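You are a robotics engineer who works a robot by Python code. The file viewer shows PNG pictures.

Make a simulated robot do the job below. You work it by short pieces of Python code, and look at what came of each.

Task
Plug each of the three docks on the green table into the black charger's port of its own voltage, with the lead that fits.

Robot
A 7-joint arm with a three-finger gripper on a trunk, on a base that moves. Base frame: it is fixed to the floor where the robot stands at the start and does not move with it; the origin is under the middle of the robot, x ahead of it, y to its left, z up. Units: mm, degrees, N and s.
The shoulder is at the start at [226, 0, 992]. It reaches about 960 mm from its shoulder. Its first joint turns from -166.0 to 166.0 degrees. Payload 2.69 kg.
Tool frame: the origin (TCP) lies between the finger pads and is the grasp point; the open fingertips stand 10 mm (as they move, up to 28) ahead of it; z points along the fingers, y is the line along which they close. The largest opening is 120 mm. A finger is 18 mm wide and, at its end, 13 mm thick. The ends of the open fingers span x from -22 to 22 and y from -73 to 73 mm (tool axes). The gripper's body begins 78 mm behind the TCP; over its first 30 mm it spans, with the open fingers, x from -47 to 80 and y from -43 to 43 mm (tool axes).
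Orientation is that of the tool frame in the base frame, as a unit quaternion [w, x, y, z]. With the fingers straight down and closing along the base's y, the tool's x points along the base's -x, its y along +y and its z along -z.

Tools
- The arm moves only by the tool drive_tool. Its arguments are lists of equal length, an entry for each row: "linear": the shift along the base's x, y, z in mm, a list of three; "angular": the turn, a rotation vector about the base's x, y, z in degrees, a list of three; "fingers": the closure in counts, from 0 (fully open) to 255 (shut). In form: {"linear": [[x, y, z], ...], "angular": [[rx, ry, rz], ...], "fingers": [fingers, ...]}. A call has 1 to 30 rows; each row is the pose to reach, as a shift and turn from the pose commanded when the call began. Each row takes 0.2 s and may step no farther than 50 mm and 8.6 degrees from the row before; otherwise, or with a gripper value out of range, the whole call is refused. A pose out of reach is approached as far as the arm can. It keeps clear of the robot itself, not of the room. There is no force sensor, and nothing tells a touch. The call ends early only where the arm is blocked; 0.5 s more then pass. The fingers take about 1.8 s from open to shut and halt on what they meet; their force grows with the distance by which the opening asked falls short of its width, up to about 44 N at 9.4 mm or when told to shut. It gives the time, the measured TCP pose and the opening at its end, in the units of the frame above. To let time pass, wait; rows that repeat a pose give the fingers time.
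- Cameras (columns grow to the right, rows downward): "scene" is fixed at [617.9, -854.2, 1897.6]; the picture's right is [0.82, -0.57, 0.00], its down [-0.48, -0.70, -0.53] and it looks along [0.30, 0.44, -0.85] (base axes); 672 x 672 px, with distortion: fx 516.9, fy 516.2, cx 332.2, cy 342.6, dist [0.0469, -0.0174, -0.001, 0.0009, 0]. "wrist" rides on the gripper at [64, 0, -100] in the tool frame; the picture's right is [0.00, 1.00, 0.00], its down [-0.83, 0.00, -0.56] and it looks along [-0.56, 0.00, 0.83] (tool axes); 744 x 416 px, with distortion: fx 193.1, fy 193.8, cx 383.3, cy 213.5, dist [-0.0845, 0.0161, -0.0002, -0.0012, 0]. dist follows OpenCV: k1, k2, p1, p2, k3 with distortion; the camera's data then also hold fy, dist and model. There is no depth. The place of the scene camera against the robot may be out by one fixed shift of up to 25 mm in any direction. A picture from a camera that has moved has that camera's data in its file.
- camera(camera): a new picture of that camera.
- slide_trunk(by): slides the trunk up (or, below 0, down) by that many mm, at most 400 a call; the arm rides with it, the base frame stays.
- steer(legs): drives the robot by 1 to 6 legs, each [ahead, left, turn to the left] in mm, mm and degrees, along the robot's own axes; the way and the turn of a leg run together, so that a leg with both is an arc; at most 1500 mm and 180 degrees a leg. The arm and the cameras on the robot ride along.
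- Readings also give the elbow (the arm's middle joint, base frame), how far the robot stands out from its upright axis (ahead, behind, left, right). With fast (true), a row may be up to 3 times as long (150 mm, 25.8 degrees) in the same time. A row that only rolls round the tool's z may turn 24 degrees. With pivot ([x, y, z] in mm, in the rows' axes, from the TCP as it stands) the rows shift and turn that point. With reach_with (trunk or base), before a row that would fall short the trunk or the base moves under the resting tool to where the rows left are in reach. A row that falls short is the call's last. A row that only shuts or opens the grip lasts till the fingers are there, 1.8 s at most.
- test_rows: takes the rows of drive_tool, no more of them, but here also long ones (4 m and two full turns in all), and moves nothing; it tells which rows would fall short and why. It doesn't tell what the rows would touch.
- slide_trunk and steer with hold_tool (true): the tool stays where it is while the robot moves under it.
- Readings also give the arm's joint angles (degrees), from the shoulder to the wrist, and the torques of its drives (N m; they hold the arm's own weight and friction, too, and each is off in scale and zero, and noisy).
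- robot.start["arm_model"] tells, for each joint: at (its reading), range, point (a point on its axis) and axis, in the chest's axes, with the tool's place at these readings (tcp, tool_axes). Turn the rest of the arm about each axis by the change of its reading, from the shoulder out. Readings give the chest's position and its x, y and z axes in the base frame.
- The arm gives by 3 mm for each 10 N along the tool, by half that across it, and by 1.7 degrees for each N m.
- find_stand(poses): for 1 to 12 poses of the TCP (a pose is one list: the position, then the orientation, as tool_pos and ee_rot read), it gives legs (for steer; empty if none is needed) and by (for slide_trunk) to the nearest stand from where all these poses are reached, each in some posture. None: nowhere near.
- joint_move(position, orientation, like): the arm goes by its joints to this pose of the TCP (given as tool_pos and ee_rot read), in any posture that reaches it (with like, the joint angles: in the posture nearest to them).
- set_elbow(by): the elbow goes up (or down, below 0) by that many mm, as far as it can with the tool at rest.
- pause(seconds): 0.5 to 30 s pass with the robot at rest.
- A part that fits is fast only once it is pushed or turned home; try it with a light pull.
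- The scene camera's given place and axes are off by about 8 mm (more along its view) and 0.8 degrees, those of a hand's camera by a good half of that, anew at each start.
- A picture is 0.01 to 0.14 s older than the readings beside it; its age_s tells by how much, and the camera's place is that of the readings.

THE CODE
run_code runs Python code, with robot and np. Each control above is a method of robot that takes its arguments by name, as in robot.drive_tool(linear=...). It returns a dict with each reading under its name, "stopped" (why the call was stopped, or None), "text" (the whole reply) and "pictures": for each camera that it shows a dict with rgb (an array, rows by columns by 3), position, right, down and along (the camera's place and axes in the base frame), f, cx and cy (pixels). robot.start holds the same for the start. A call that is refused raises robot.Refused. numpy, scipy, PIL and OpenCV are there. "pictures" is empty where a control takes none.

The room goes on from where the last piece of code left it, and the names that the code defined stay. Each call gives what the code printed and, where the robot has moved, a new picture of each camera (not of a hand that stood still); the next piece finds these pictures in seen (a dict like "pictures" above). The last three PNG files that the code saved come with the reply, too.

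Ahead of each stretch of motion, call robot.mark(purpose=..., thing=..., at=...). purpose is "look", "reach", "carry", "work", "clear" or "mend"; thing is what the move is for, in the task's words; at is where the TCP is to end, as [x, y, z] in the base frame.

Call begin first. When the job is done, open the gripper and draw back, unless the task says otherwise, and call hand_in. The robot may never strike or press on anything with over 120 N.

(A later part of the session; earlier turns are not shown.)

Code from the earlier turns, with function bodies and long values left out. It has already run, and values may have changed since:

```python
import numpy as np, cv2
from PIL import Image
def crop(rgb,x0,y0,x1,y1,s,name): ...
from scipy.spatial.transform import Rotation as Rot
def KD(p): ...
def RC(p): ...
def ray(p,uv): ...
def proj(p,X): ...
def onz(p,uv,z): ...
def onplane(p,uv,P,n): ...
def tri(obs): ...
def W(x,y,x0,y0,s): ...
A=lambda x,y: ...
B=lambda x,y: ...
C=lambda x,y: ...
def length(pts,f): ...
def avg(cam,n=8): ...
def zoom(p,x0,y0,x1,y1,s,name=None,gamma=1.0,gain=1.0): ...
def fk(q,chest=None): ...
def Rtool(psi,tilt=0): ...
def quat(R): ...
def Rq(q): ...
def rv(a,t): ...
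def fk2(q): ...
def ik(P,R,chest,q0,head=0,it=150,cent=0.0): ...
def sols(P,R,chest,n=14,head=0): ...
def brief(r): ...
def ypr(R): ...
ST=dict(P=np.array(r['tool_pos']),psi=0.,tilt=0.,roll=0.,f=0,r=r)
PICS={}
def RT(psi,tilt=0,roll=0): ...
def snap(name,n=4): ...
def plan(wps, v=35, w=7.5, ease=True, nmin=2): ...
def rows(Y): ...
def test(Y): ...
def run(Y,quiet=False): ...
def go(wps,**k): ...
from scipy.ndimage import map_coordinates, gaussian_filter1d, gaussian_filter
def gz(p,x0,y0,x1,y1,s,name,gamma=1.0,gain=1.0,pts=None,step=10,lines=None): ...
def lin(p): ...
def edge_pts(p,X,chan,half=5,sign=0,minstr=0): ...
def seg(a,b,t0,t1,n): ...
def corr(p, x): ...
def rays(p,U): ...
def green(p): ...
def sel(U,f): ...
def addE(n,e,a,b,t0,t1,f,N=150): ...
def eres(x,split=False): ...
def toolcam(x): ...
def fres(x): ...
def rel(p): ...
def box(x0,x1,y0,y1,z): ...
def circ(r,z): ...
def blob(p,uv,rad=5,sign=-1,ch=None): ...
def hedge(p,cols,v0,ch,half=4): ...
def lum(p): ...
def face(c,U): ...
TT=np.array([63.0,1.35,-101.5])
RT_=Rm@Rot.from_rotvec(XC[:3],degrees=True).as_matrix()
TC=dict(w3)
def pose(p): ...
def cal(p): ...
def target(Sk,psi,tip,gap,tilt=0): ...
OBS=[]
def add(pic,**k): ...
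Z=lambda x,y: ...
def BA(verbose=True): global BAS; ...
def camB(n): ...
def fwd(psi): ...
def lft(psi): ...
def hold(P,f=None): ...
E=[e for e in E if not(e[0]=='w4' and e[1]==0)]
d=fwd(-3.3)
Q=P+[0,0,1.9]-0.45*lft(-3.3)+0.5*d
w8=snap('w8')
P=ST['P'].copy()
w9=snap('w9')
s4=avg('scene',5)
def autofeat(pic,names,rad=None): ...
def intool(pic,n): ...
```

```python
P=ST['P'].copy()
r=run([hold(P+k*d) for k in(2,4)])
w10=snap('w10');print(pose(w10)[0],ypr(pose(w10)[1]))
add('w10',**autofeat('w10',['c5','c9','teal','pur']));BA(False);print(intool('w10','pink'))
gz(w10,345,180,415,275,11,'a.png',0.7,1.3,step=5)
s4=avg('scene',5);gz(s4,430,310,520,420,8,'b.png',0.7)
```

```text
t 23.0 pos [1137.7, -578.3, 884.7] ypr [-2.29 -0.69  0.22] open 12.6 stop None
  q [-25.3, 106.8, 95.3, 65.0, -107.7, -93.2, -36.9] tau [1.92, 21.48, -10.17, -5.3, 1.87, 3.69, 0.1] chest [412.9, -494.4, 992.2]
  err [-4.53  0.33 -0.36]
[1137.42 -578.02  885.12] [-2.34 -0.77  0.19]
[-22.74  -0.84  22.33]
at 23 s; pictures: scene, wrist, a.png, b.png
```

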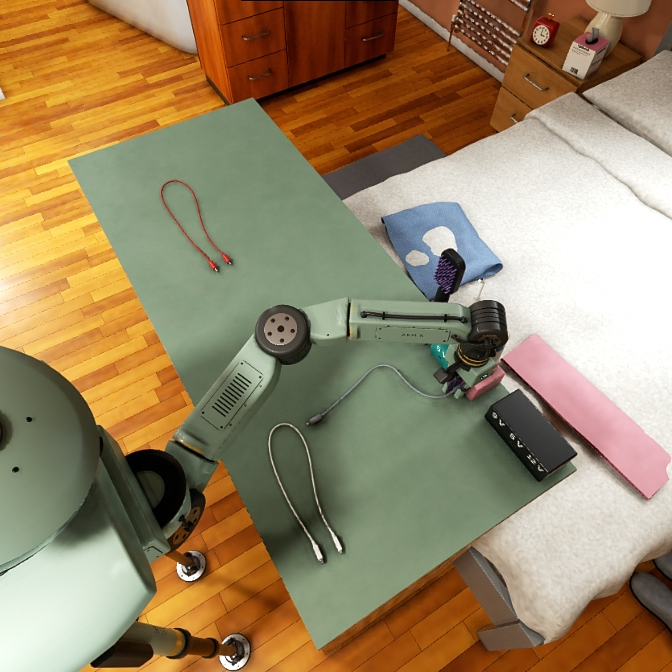

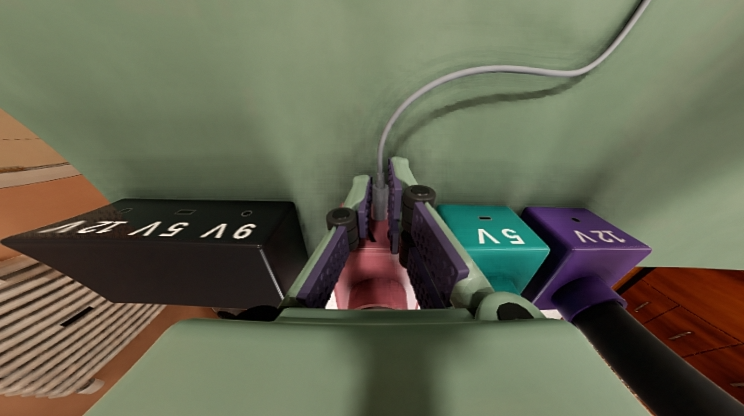

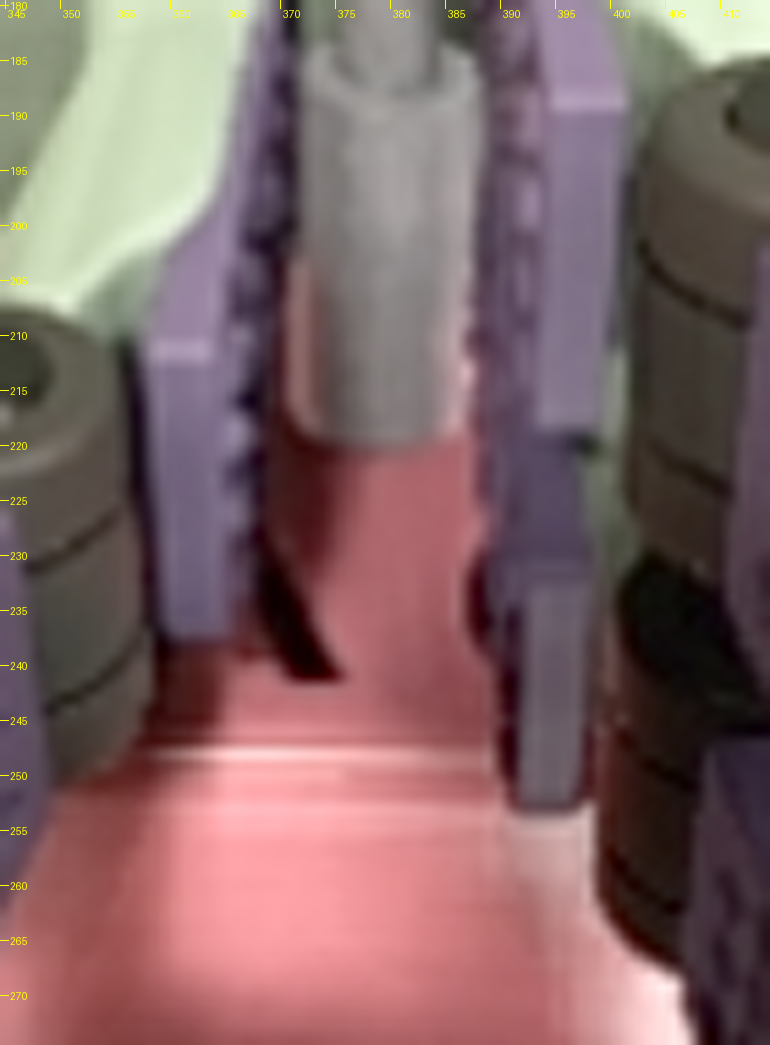

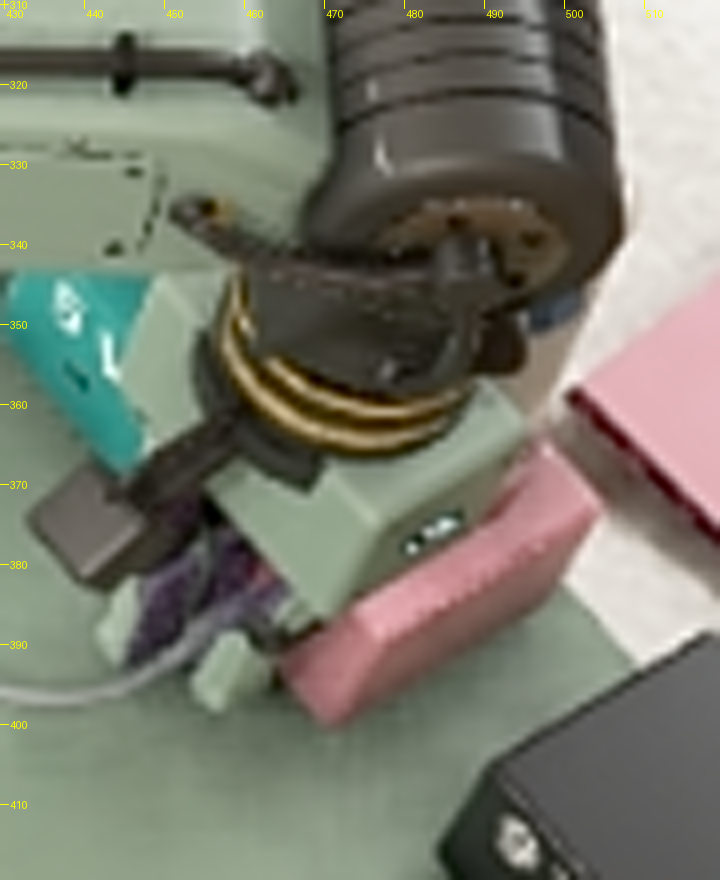

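```python
def force(r=None,psi=-3.3):
    # force on the world along the plug, from the wrist drives
    r=r or ST['r'];q=r['joint angles'];p,R,pts,axs=fk2(q);tip=p+R@np.array([-22,0,22.]);t=np.array(r['joint torques'])
    J=np.array([np.cross(axs[i],tip-pts[i])[:2]/1000 for i in(4,5)]);F=np.linalg.solve(J,t[4:6]);return np.round([F@fwd(psi)[:2],F@lft(psi)[:2]],1)
print(force())
def check(pic,sock,feats):
    p=snap(pic);add(pic,**autofeat(pic,feats));BA(False);print(pic,'socket in tool',intool(pic,sock),'force',force(),'lag',((ST['P']-BAS['C'][pic][2])@fwd(-3.3)).round(2));return p
P=ST['P'].copy()
r=run([hold(P+2*d)],True);w11=check('w11','pink',['c5','c9','teal','pur'])
r=run([hold(P+k*d) for k in(-2,-5,-6.3)],True);w12=check('w12','pink',['c5','c9','teal','pur'])
M=Image.new('RGB',(1200,1000))
for i,p in enumerate([w11,w12]):M.paste(gz(p,350,175,410,275,10,None,0.7,1.3,step=5),(600*i,0))
M.save('a.png')
```

```text
[15.9 -2.5]
w11 socket in tool [-22.82  -0.81  22.45] force [19.7 -2.8] lag 6.84
w12 socket in tool [-22.81  -0.77  22.42] force [-0.8 -1.3] lag -1.2
at 24 s; pictures: scene, wrist, a.png
```

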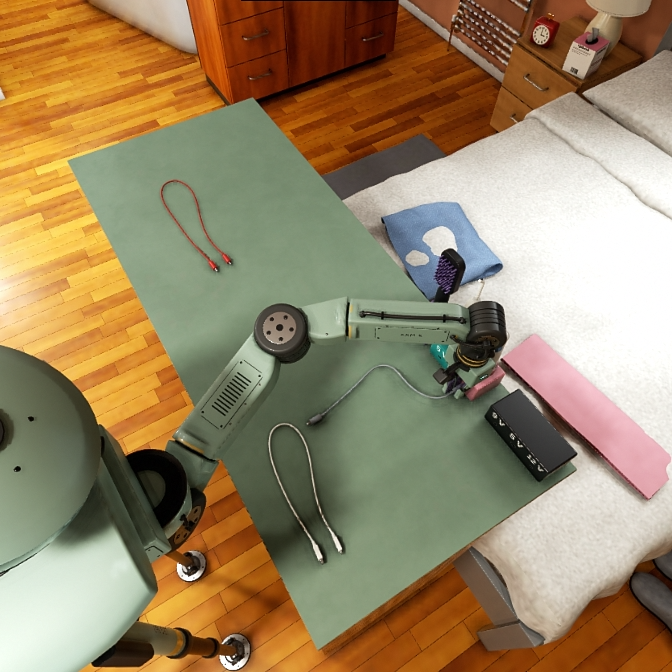

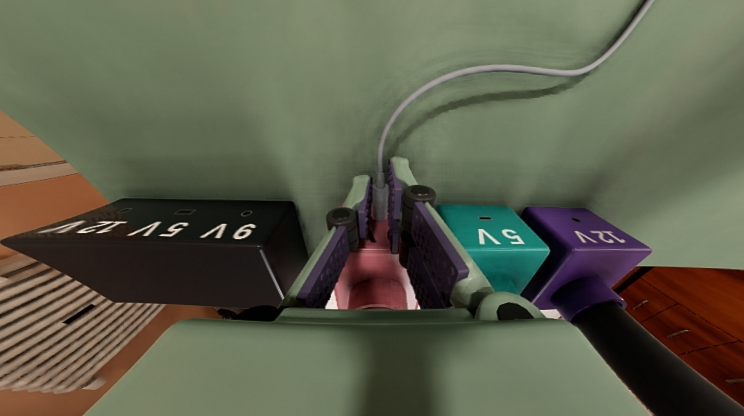

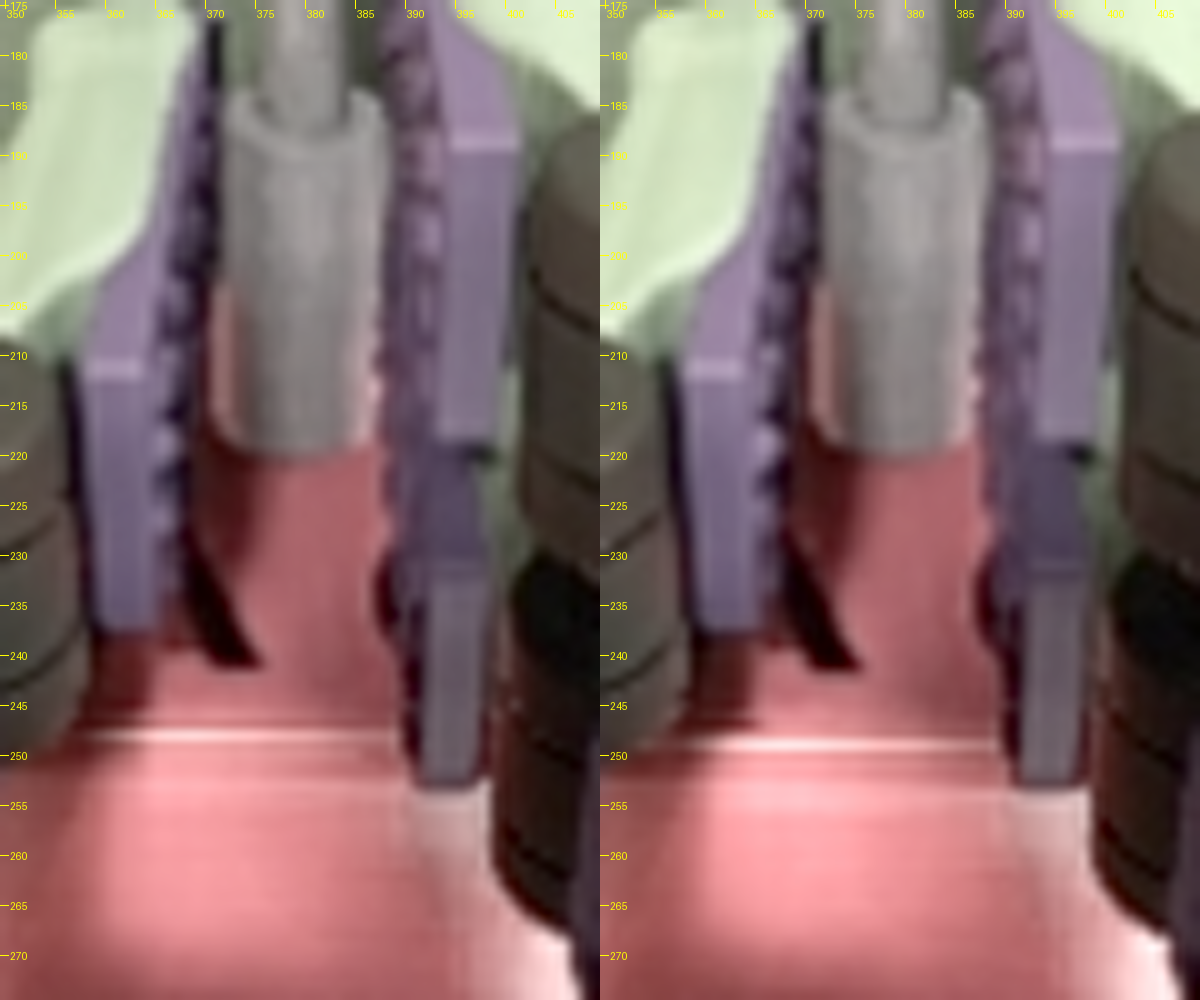

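```python
P=ST['P'].copy()
r=run([hold(P-1.6*d)],True);w13=check('w13','pink',['c5','c9','teal','pur'])
s5=avg('scene',5);gz(s5,290,350,470,450,6,'a.png',0.8)
```

```text
w13 socket in tool [-22.77  -0.77  22.24] force [-4.3 -0.5] lag -2.57
at 24 s; pictures: scene, wrist, a.png
```

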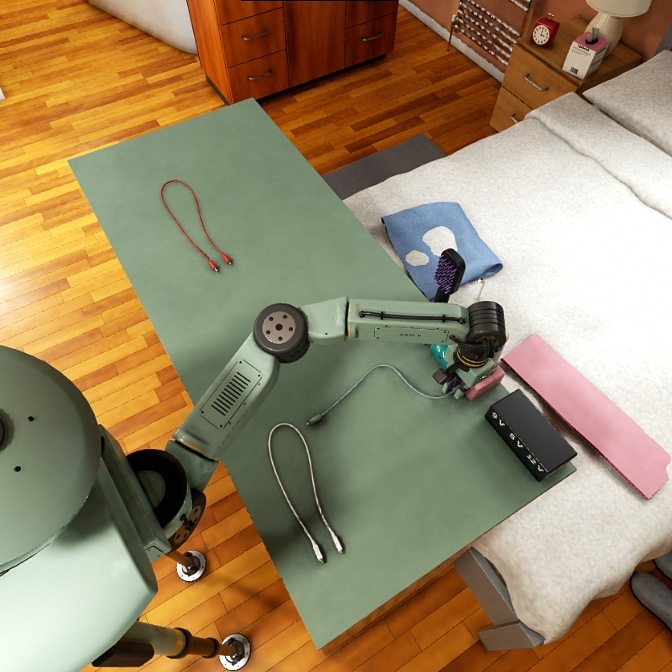

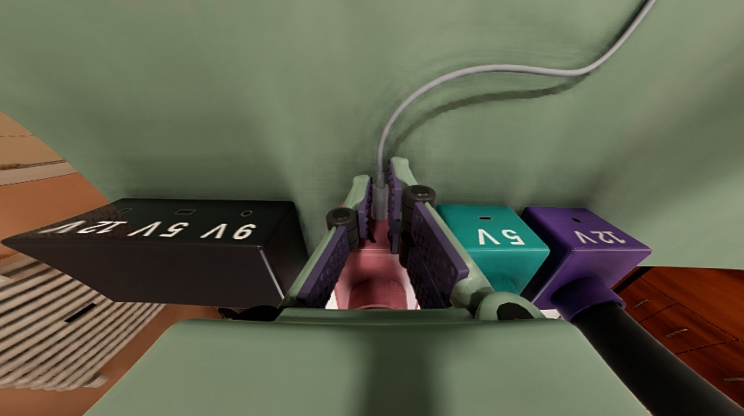

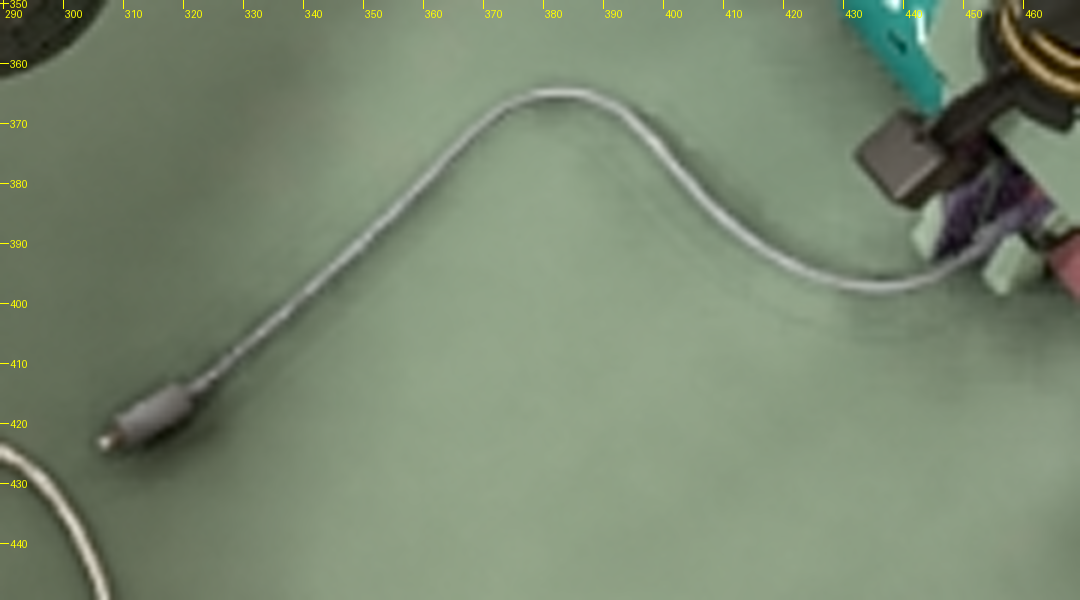

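```python
P=ST['P'].copy()
robot.mark(purpose='clear',thing='grey lead, thin plug',at=(P-12*d+[0,0,22]).tolist())
r=run([hold(P,205)],True)
robot.mark(purpose='reach',thing='grey lead, thick plug',at=[859,-453,900])
Y=plan([[*(P-12*d+[0,0,20]),-3,0,0,190],[1070,-560,925,-30,0,0,185],[930,-480,925,-130,0,0,185],[859,-453,900,-181,0,0,185]]);print(len(Y));test(Y)
r=run(Y)
w14=snap('w14');print(pose(w14)[0],ypr(pose(w14)[1]))
gz(w14,345,135,415,225,11,'a.png',0.7,1.2,step=5)
s5=avg('scene',5);gz(s5,420,320,520,420,9,'b.png',0.8)
```

```text
26
every row is in reach
t 30.5 pos [859.4, -453.9, 899.7] ypr [179.2   -0.34  -0.12] open 32.1 stop None
  q [-72.8, 99.6, 69.5, 128.7, -110.3, -99.4, 121.6] tau [1.05, 12.6, -8.95, -2.33, -0.06, 0.0, -0.09] chest [413.6, -495.0, 991.2]
  err [ 0.4 -0.9 -0.3]
[ 860.21 -453.44  900.15] [179.13  -0.35  -0.15]
at 31 s; pictures: scene, wrist, a.png, b.png
```

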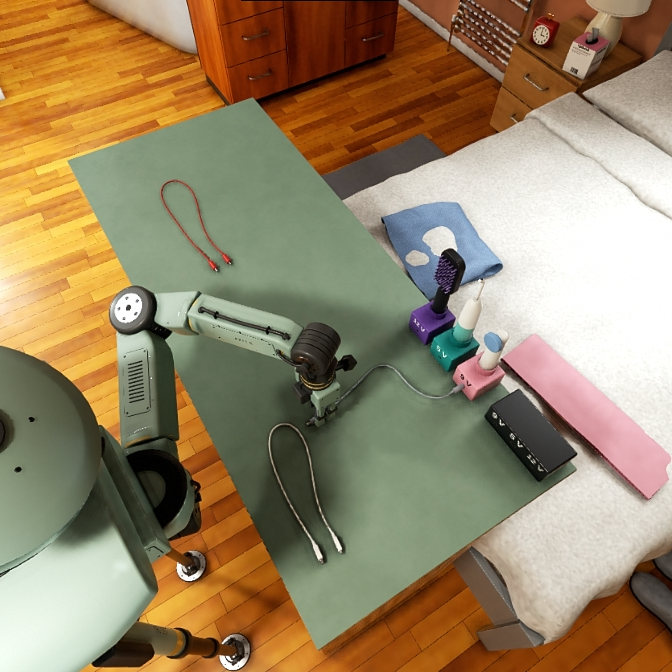

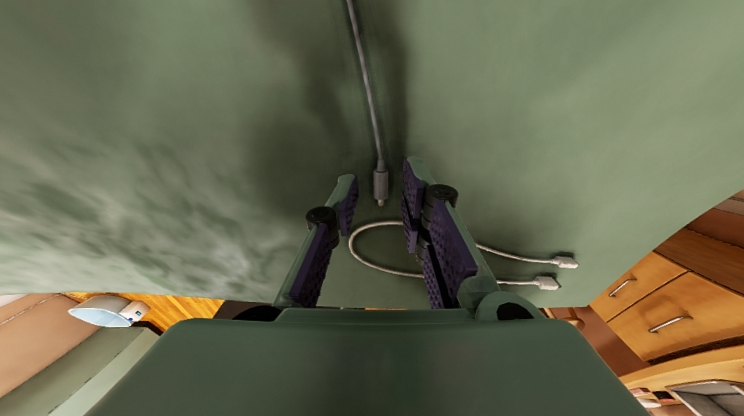

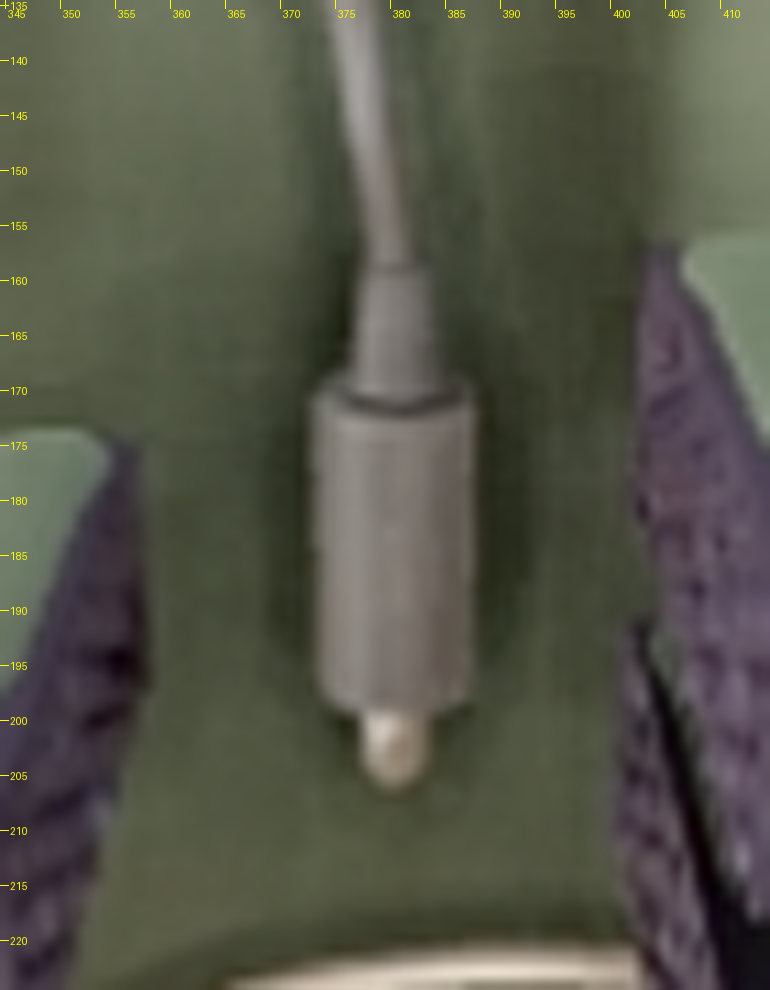

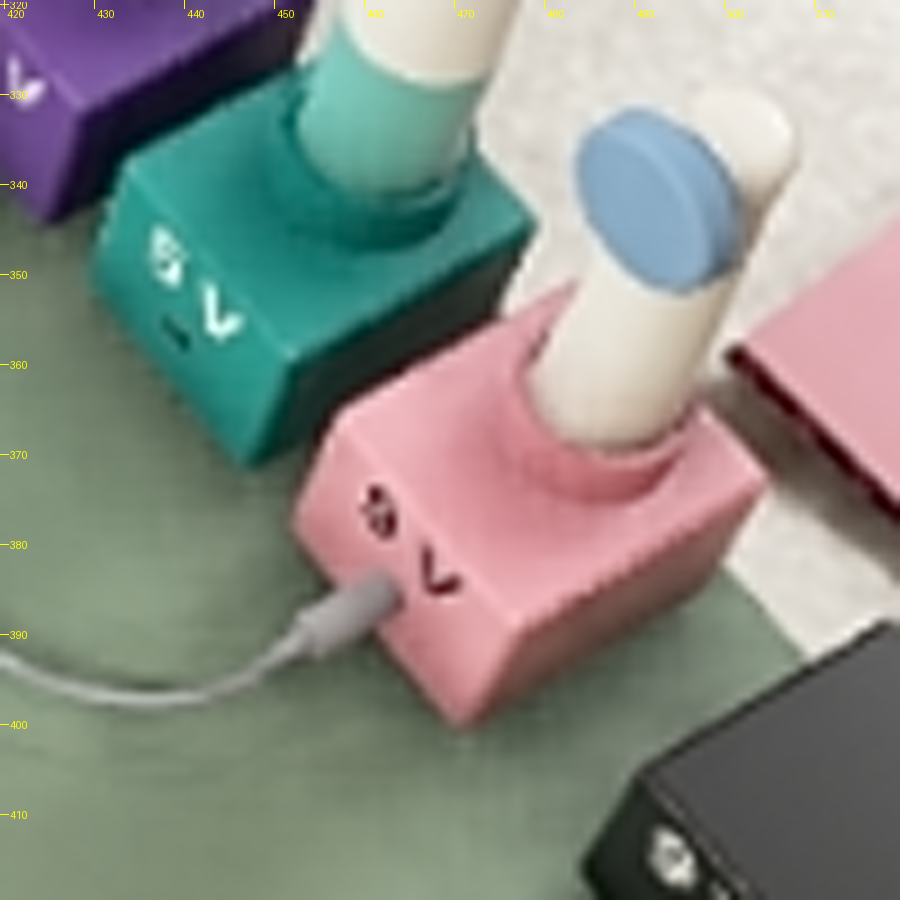

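```python
ZT=839.0
RT_=RT_@Rot.from_rotvec(BAS['x'][:3],degrees=True).as_matrix();TT=TT+np.r_[BAS['x'][3:5],0]
TC['right'],TC['down'],TC['along']=RT_.T;TC['position']=TT
c=cal(w14);Pm,Rm_=pose(w14)
Xr=onz(c,(380.2,172.5),ZT+12);Xf=onz(c,(380.3,199.5),ZT+12);Xt=onz(c,(380.3,206.3),ZT+7.5)
print(Xr,Xf,Xt,np.degrees(np.arctan2(*(Xf-Xr)[1::-1])))
print('B ref',[onz(TC,uv,z) for uv,z in[((379.8,189.0),16.3),((379.2,219.8),16.3)]])
psi=-181.0
Q=Xf-22.5*fwd(psi);Q[2]=867.4;Q[:2]-=(Pm-ST['P'])[:2]*0.6;print(Q)
robot.mark(purpose='reach',thing='grey lead, thick plug',at=Q.tolist())
r=go([[*Q,psi,0,0,198]],v=12)
w15=snap('w15');print(pose(w15)[0],ypr(pose(w15)[1]))
gz(w15,345,155,415,245,11,'a.png',0.7,1.2,step=5)
```

```text
[ 862.31 -453.16  851.  ] [ 836.76 -452.9   851.  ] [ 826.86 -452.72  846.5 ] 179.42917029660305
B ref [array([ 3.26, -0.14, 16.3 ]), array([-22.46,  -0.58,  16.3 ])]
[ 858.53 -453.03  867.4 ]
t 31.5 pos [857.8, -454.9, 868.7] ypr [179.08   0.11   0.23] open 26.9 stop None
  q [-73.3, 97.1, 74.0, 130.7, -106.1, -97.1, 121.4] tau [0.35, 10.31, -7.67, -1.29, 0.15, 0.33, -0.13] chest [414.3, -494.5, 993.0]
  err [-0.73 -1.87  1.3 ]
[ 858.63 -454.4   868.41] [179.05   0.02   0.22]
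at 32 s; pictures: scene, wrist, a.png
```

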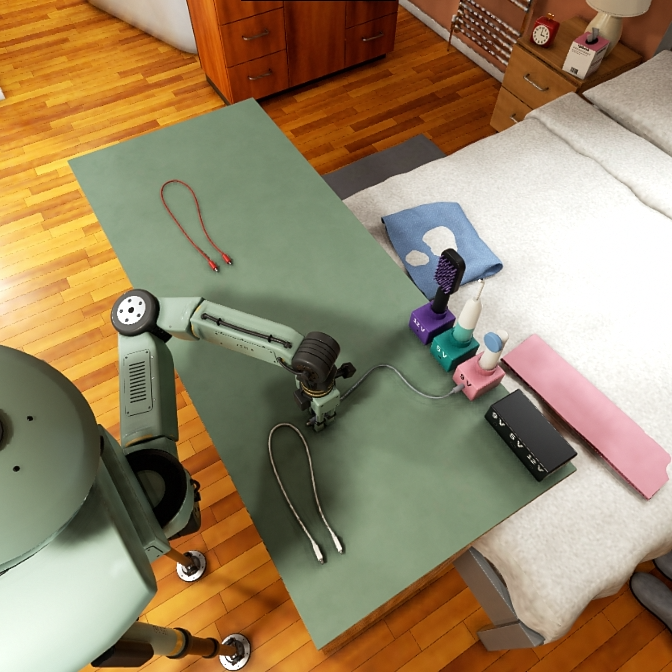

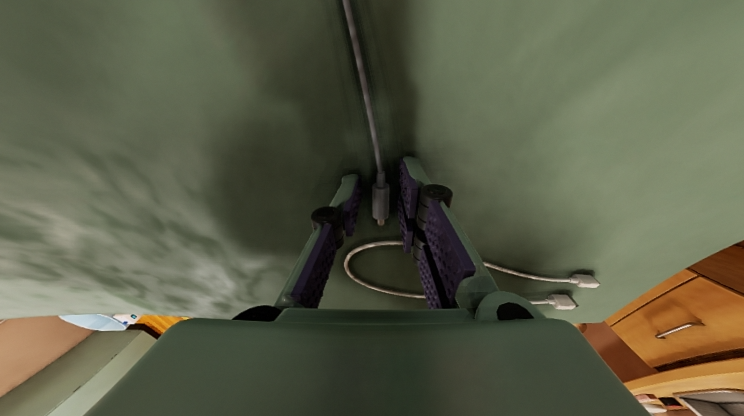

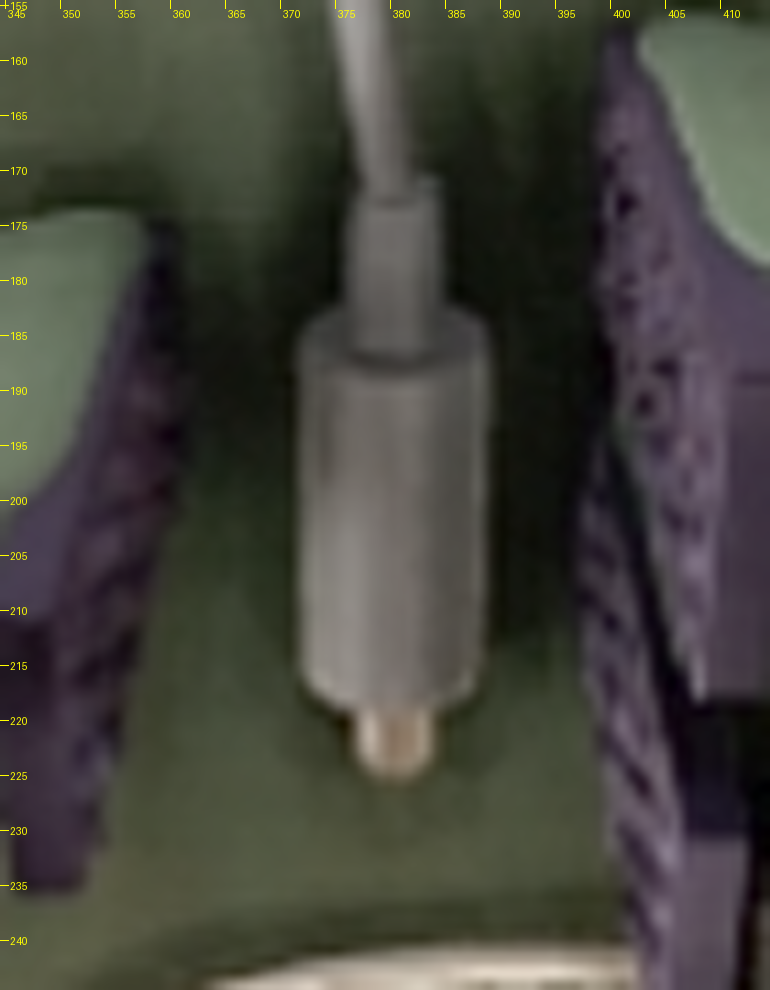

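```python
r=run([hold(ST['P'],240)],True)
w16=snap('w16');print(pose(w16)[0],ypr(pose(w16)[1]),r['opening'])
Sk=BAS['X']['c9'].copy()
Q=target(Sk,-2.6,[-32,-0.5,pose(w16)[0][2]-ZT-6],30);print(Q)
robot.mark(purpose='carry',thing='grey lead, thick plug to the charger 9 V port',at=Q.tolist())
Y=plan([[860,-462,890,-177,0,0,240],[865,-570,900,-125,0,0,240],[945,-668,898,-55,0,0,240],[1030,-680,890,-10,0,0,240],[*Q,-2.6,0,0,240]]);print(len(Y));test(Y)
r=run(Y)
w17=snap('w17');print(pose(w17)[0],ypr(pose(w17)[1]))
M=Image.new('RGB',(1200,1000))
for i,p in enumerate([w16,w17]):M.paste(gz(p,350,170,410,270,10,None,0.7,1.3,step=5),(600*i,0))
M.save('a.png')
```

```text
[ 858.75 -453.73  867.4 ] [179.03  -0.01   0.14] 12.0
[1091.56 -682.63  885.06]
26
every row is in reach
t 38.3 pos [1092.2, -682.5, 885.0] ypr [-2.52 -0.    0.11] open 12.5 stop None
  q [-19.0, 107.7, 93.9, 72.4, -108.0, -91.9, -50.6] tau [0.25, 19.67, -10.42, -1.81, 0.03, 0.03, -0.01] chest [414.6, -494.3, 991.6]
  err [ 0.64  0.13 -0.06]
[1093.04 -682.55  884.62] [-2.57 -0.05  0.11]
at 38 s; pictures: scene, wrist, a.png
```

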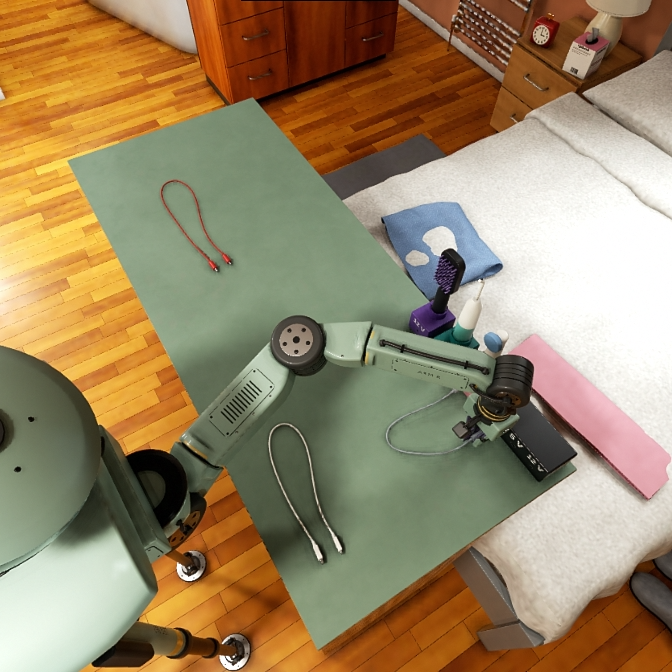

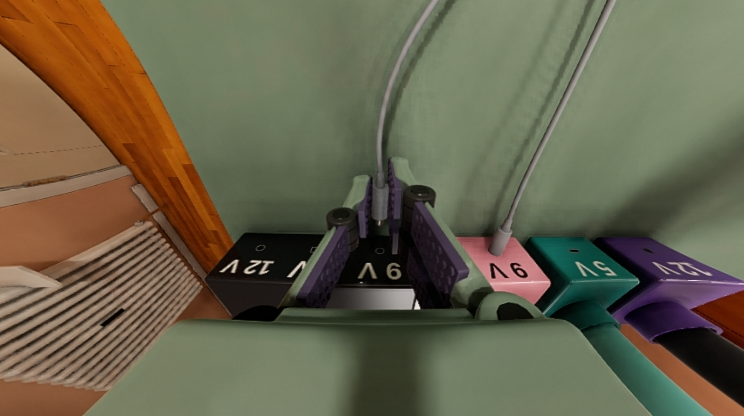

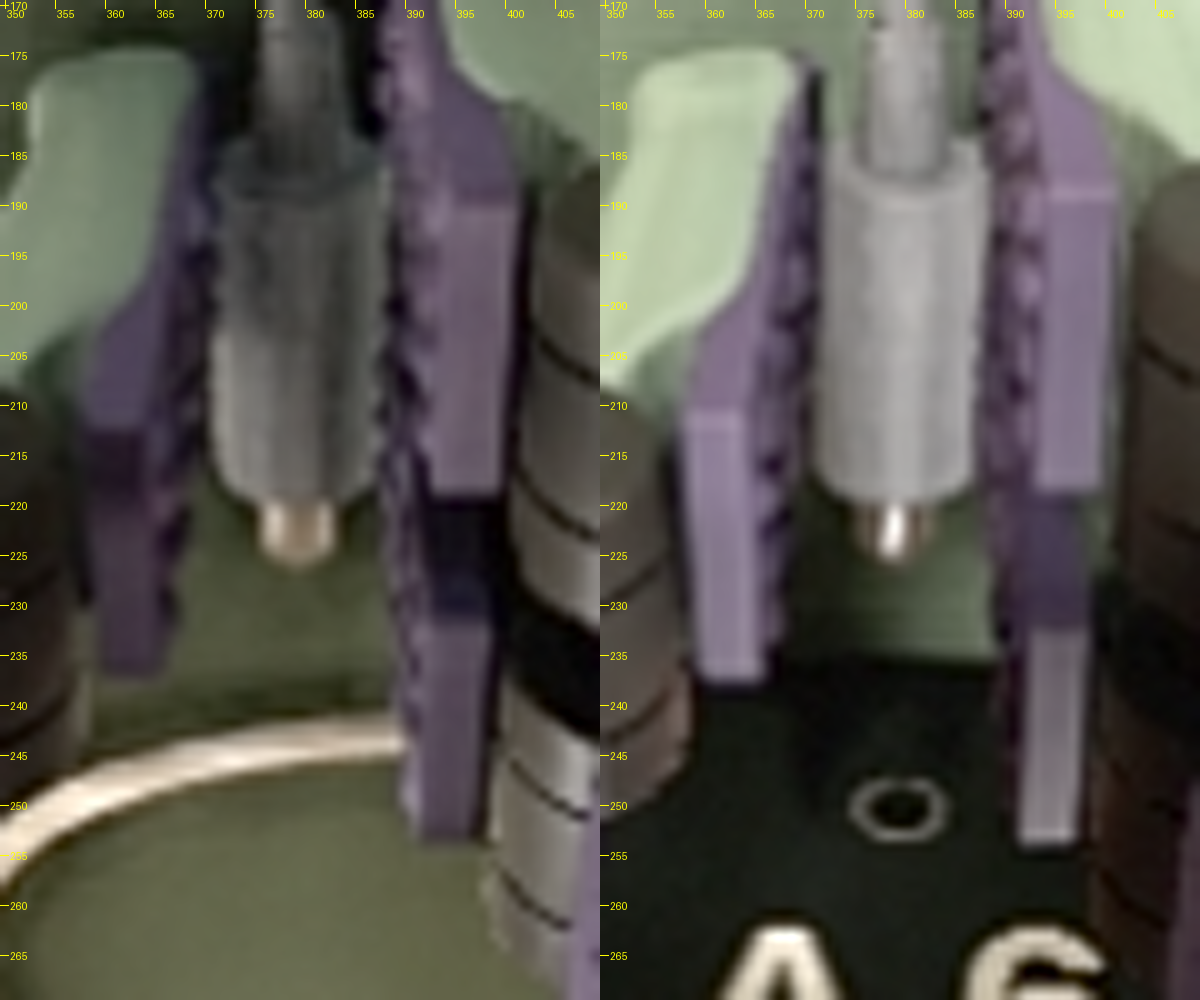

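```python
add('w17',**autofeat('w17',['c12','c9','teal','pur']));BA(False)
def report(pic):
    for o in OBS:
        if o[0]==pic: print(o[1],o[2].round(2),(proj(camB(pic),BAS['X'][o[1]])[0]-o[2]).round(2),BAS['X'][o[1]])
report('w17');print(BAS['x'][:9]);print(intool('w17','c9'))
zc=22.4
def vedges(p,row,c0,c1,ch=None,half=2.5):
    ch=lum(p) if ch is None else ch;out=[];s=np.arange(-half,half,.05)
    for c in(c0,c1):
        pr=np.mean([map_coordinates(ch,[row+k+0*s,c+s],order=3) for k in(-1,0,1)],0);g=np.abs(gaussian_filter1d(pr,8,order=1,mode='nearest'));out.append(c+s[np.argmax(g)])
    return out
for row,a,b in[(192,371.5,388.3),(200,371.3,387.6),(208,371,387),(214,371,386.7),(222,374.4,381.8)]:
    e=vedges(w17,row,a,b,half=1.5);print(row,np.round(e,2),onz(TC,(np.mean(e),row),zc),np.linalg.norm(onz(TC,(e[0],row),zc)-onz(TC,(e[1],row),zc)))
print(onz(TC,(378.8,219.8),zc-6),onz(TC,(378,226),zc-2.2))
```

```text
c12 [260.02 247.43] [ 0.05 -0.03] [1146.49 -793.78  862.92]
c9 [379.48 250.44] [-0.04  0.09] [1153.25 -685.94  862.79]
teal [573.79 250.45] [ 0.04 -0.02] [1165.01 -494.69  862.36]
pur [647.43 250.25] [-0.15 -0.08] [1170.52 -408.91  861.84]
[   0.     -0.01    0.02   -0.01   -0.13  838.77  616.05 -811.45    3.41]
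[-60.03  -0.65  21.79]
192 [371.85 388.35] [-2.23  0.01 22.4 ] 11.898993658319789
200 [371.8  387.55] [-8.86 -0.29 22.4 ] 11.654028225266263
208 [371.25 386.9 ] [-15.85  -0.75  22.4 ] 11.893264283156013
214 [371.2 386.6] [-21.35  -0.89  22.4 ] 11.947945192622619
222 [375.1  380.55] [-29.05  -1.77  22.4 ] 4.3501636007820945
[-22.54  -0.88  16.4 ] [-31.36  -1.6   20.2 ]
at 38 s; pictures: none, as the robot has not moved
```

```python
ZT=838.8
tipA=np.array([-31.8,-1.45,22.6]);PSI=-3.4;d=fwd(PSI)
off=BAS['C']['w17'][2]-ST['P'];print(off)
psi=-0.8
Q=BAS['X']['c9']-2.5*d-RT(psi)@tipA-0.6*off
robot.mark(purpose='carry',thing='grey lead, thick plug to the charger 9 V port',at=Q.tolist())
r=go([[*Q,psi,0,0,240]],v=9)
w18=snap('w18');add('w18',**autofeat('w18',['c12','teal','pur']));BA(False);report('w18');print(intool('w18','c9'),force())
gz(w18,355,180,405,255,13,'a.png',0.6,1.3,step=5,pts=proj(camB('w18'),BAS['X']['c9']))
```

```text
[ 1.77 -0.01 -0.43]
t 39.2 pos [1117.7, -684.5, 886.4] ypr [-1.03 -0.11 -0.  ] open 12.5 stop None
  q [-15.3, 106.5, 94.5, 64.4, -106.8, -93.3, -47.8] tau [0.5, 21.14, -9.2, -1.45, 0.16, 0.12, -0.06] chest [414.7, -494.2, 991.6]
  err [-0.22 -0.61  0.75]
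c12 [249.32 221.62] [-0.01  0.01] [1146.31 -793.63  862.99]
teal [585.61 233.96] [-0.05  0.05] [1164.58 -494.97  862.79]
pur [662.96 236.62] [-0.08 -0.08] [1170.01 -409.62  862.37]
[-34.64  -0.59  22.68] [0.8 0.1]
at 39 s; pictures: scene, wrist, a.png
```

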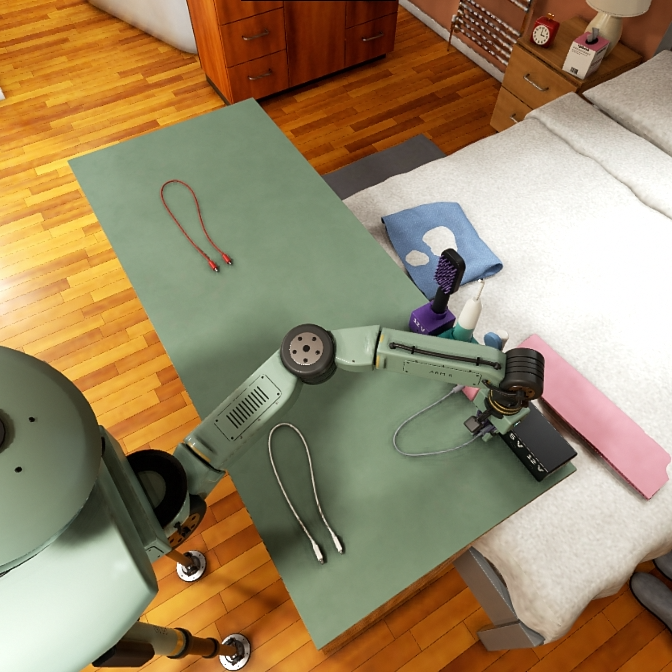

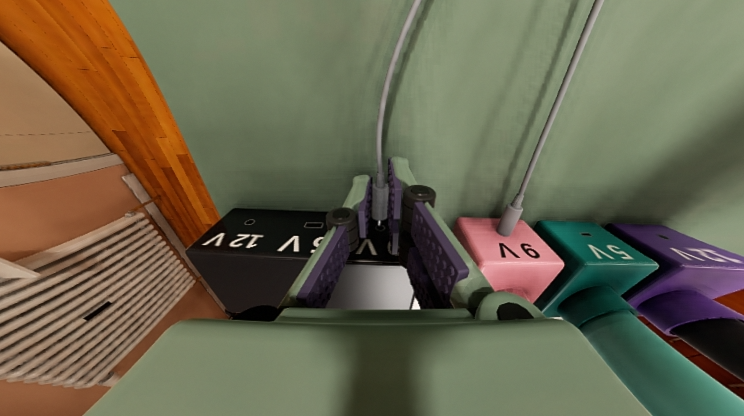

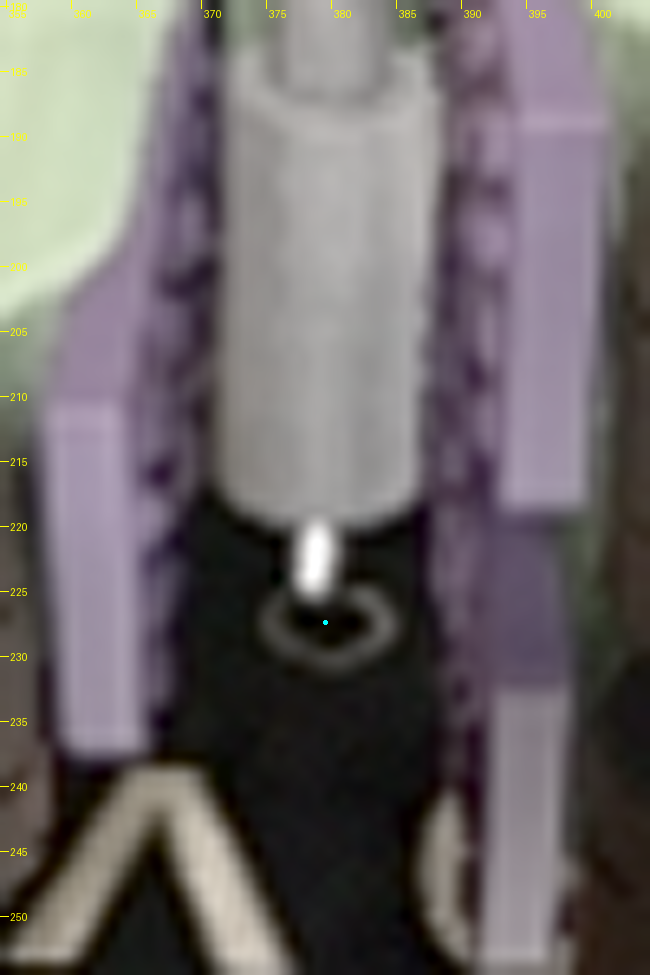

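```python
Q=ST['P']+1.0*lft(PSI)
robot.mark(purpose='work',thing='grey lead into the charger 9 V port',at=(Q+12.5*d).tolist())
r=run([hold(Q+k*d) for k in(0.5,2,4,6.5)],True)
w19=check('w19','c9',['c12','teal','pur'])
gz(w19,355,180,405,255,13,'a.png',0.6,1.3,step=5,pts=proj(camB('w19'),BAS['X']['c9']))
```

```text
w19 socket in tool [-29.68  -1.43  22.65] force [3.3 1.5] lag 0.96
at 40 s; pictures: scene, wrist, a.png
```

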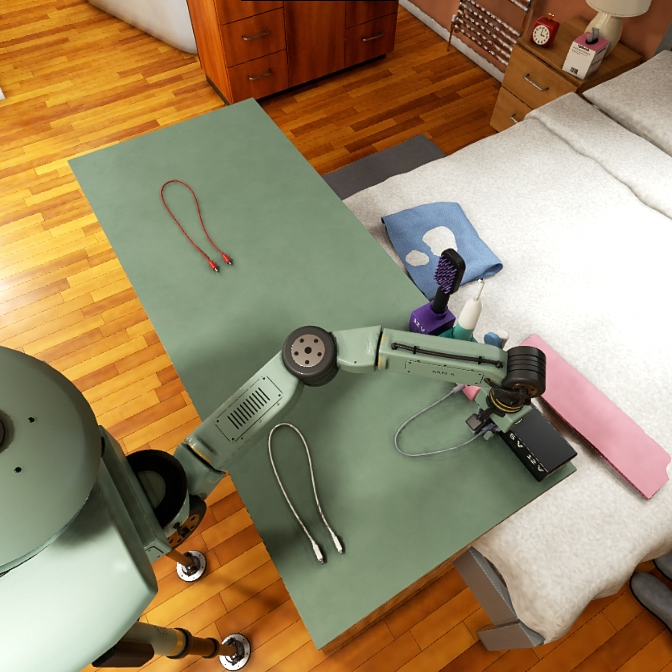

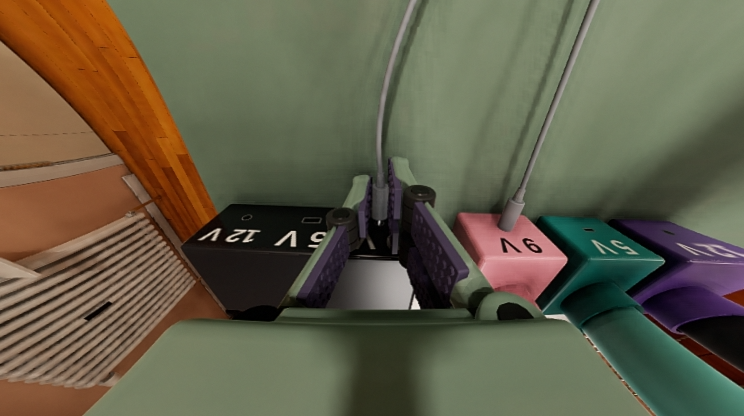

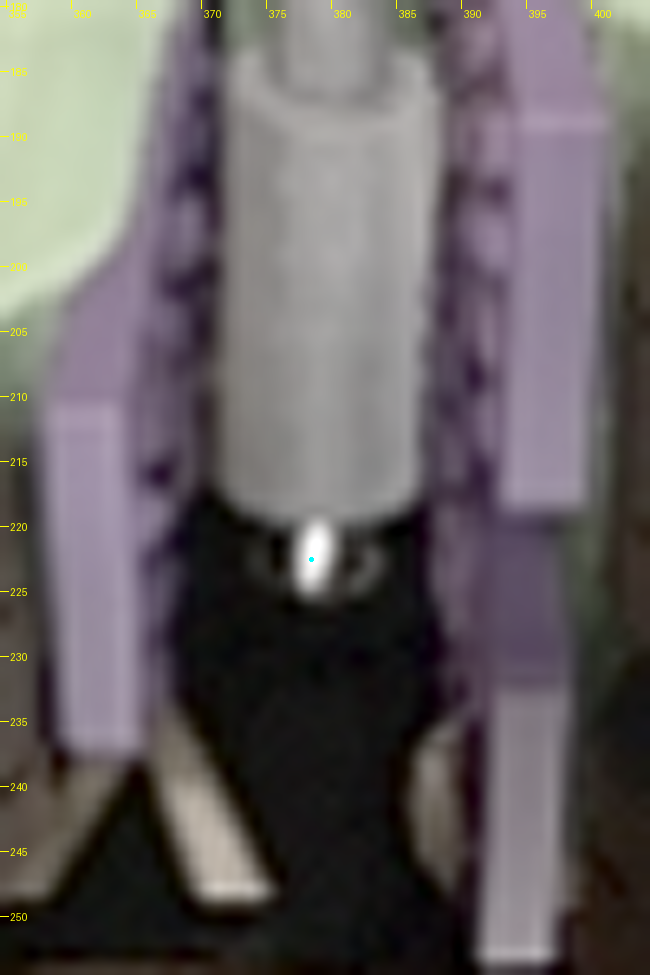

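```python
P=ST['P'].copy()
r=run([hold(P+k*d) for k in(2.5,5,7.5,10,12)],True)
w20=check('w20','c9',['c12','teal','pur'])
gz(w20,355,180,405,255,13,'a.png',0.6,1.3,step=5,pts=proj(camB('w20'),BAS['X']['c9']))
```

```text
w20 socket in tool [-22.53  -0.91  22.43] force [16.  -1.5] lag 5.7
at 41 s; pictures: scene, wrist, a.png
```

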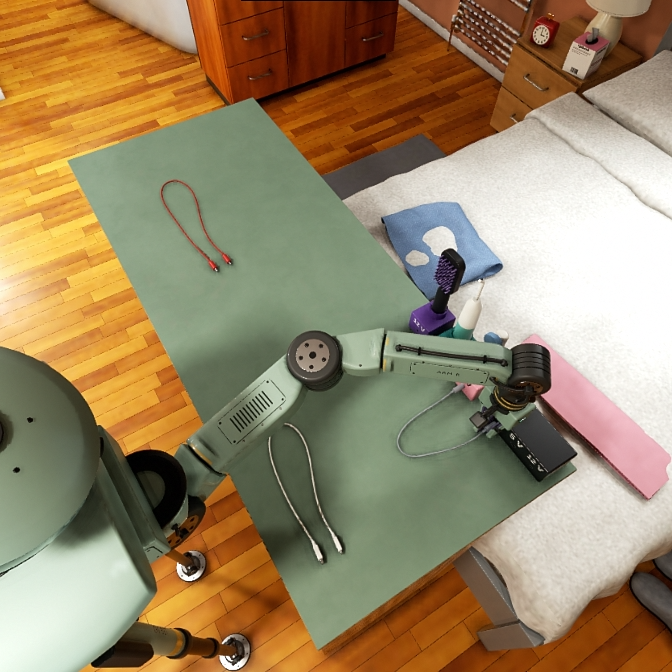

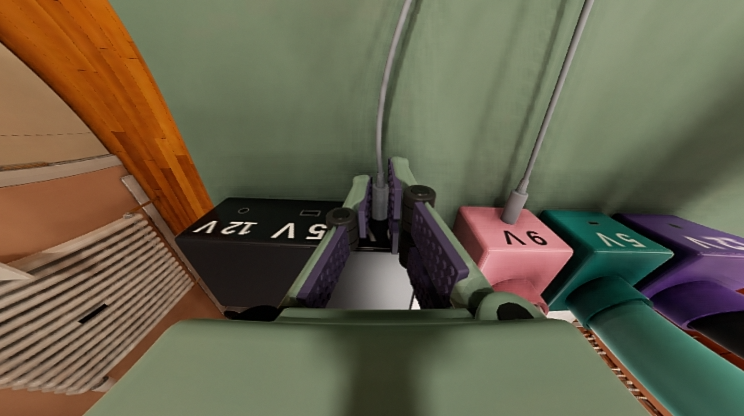

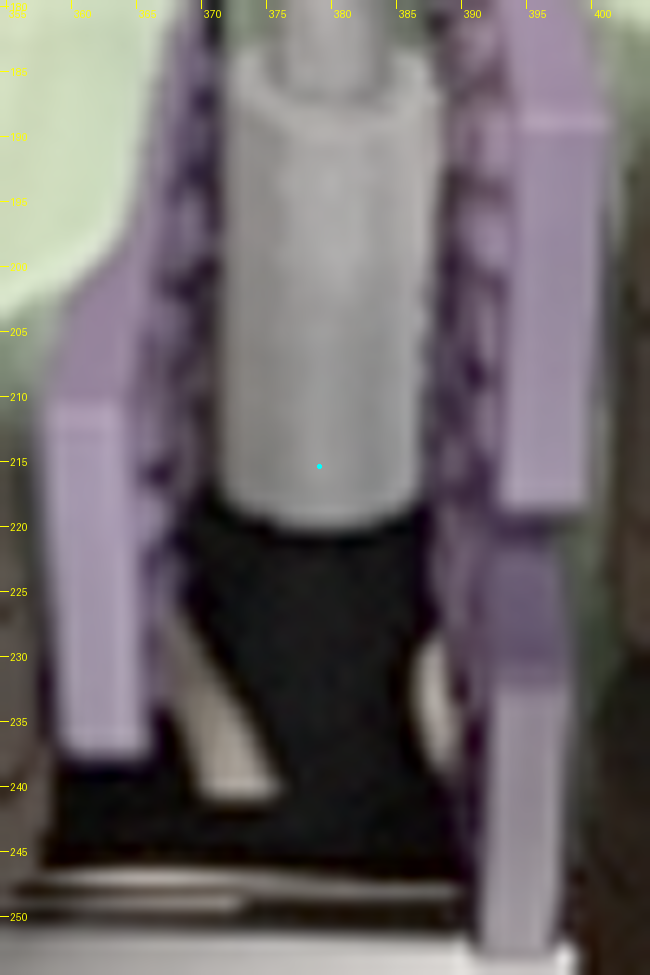

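```python
P=ST['P'].copy()
r=run([hold(P-k*d) for k in(3,6,8.3)],True)
w21=check('w21','c9',['c12','teal','pur'])
# white plugs: measure from the earlier pictures
c=camB('w2');Z=lambda x,y:W(x,y,280,55,11)
gz(w15,535,262,610,320,14,'a.png',0.9,1.0,step=5)
gz(w14,525,243,590,300,14,'b.png',0.9,1.0,step=5)
```

```text
w21 socket in tool [-22.68  -1.12  22.58] force [-2.4  1.7] lag -2.13
at 42 s; pictures: scene, wrist, a.png, b.png
```

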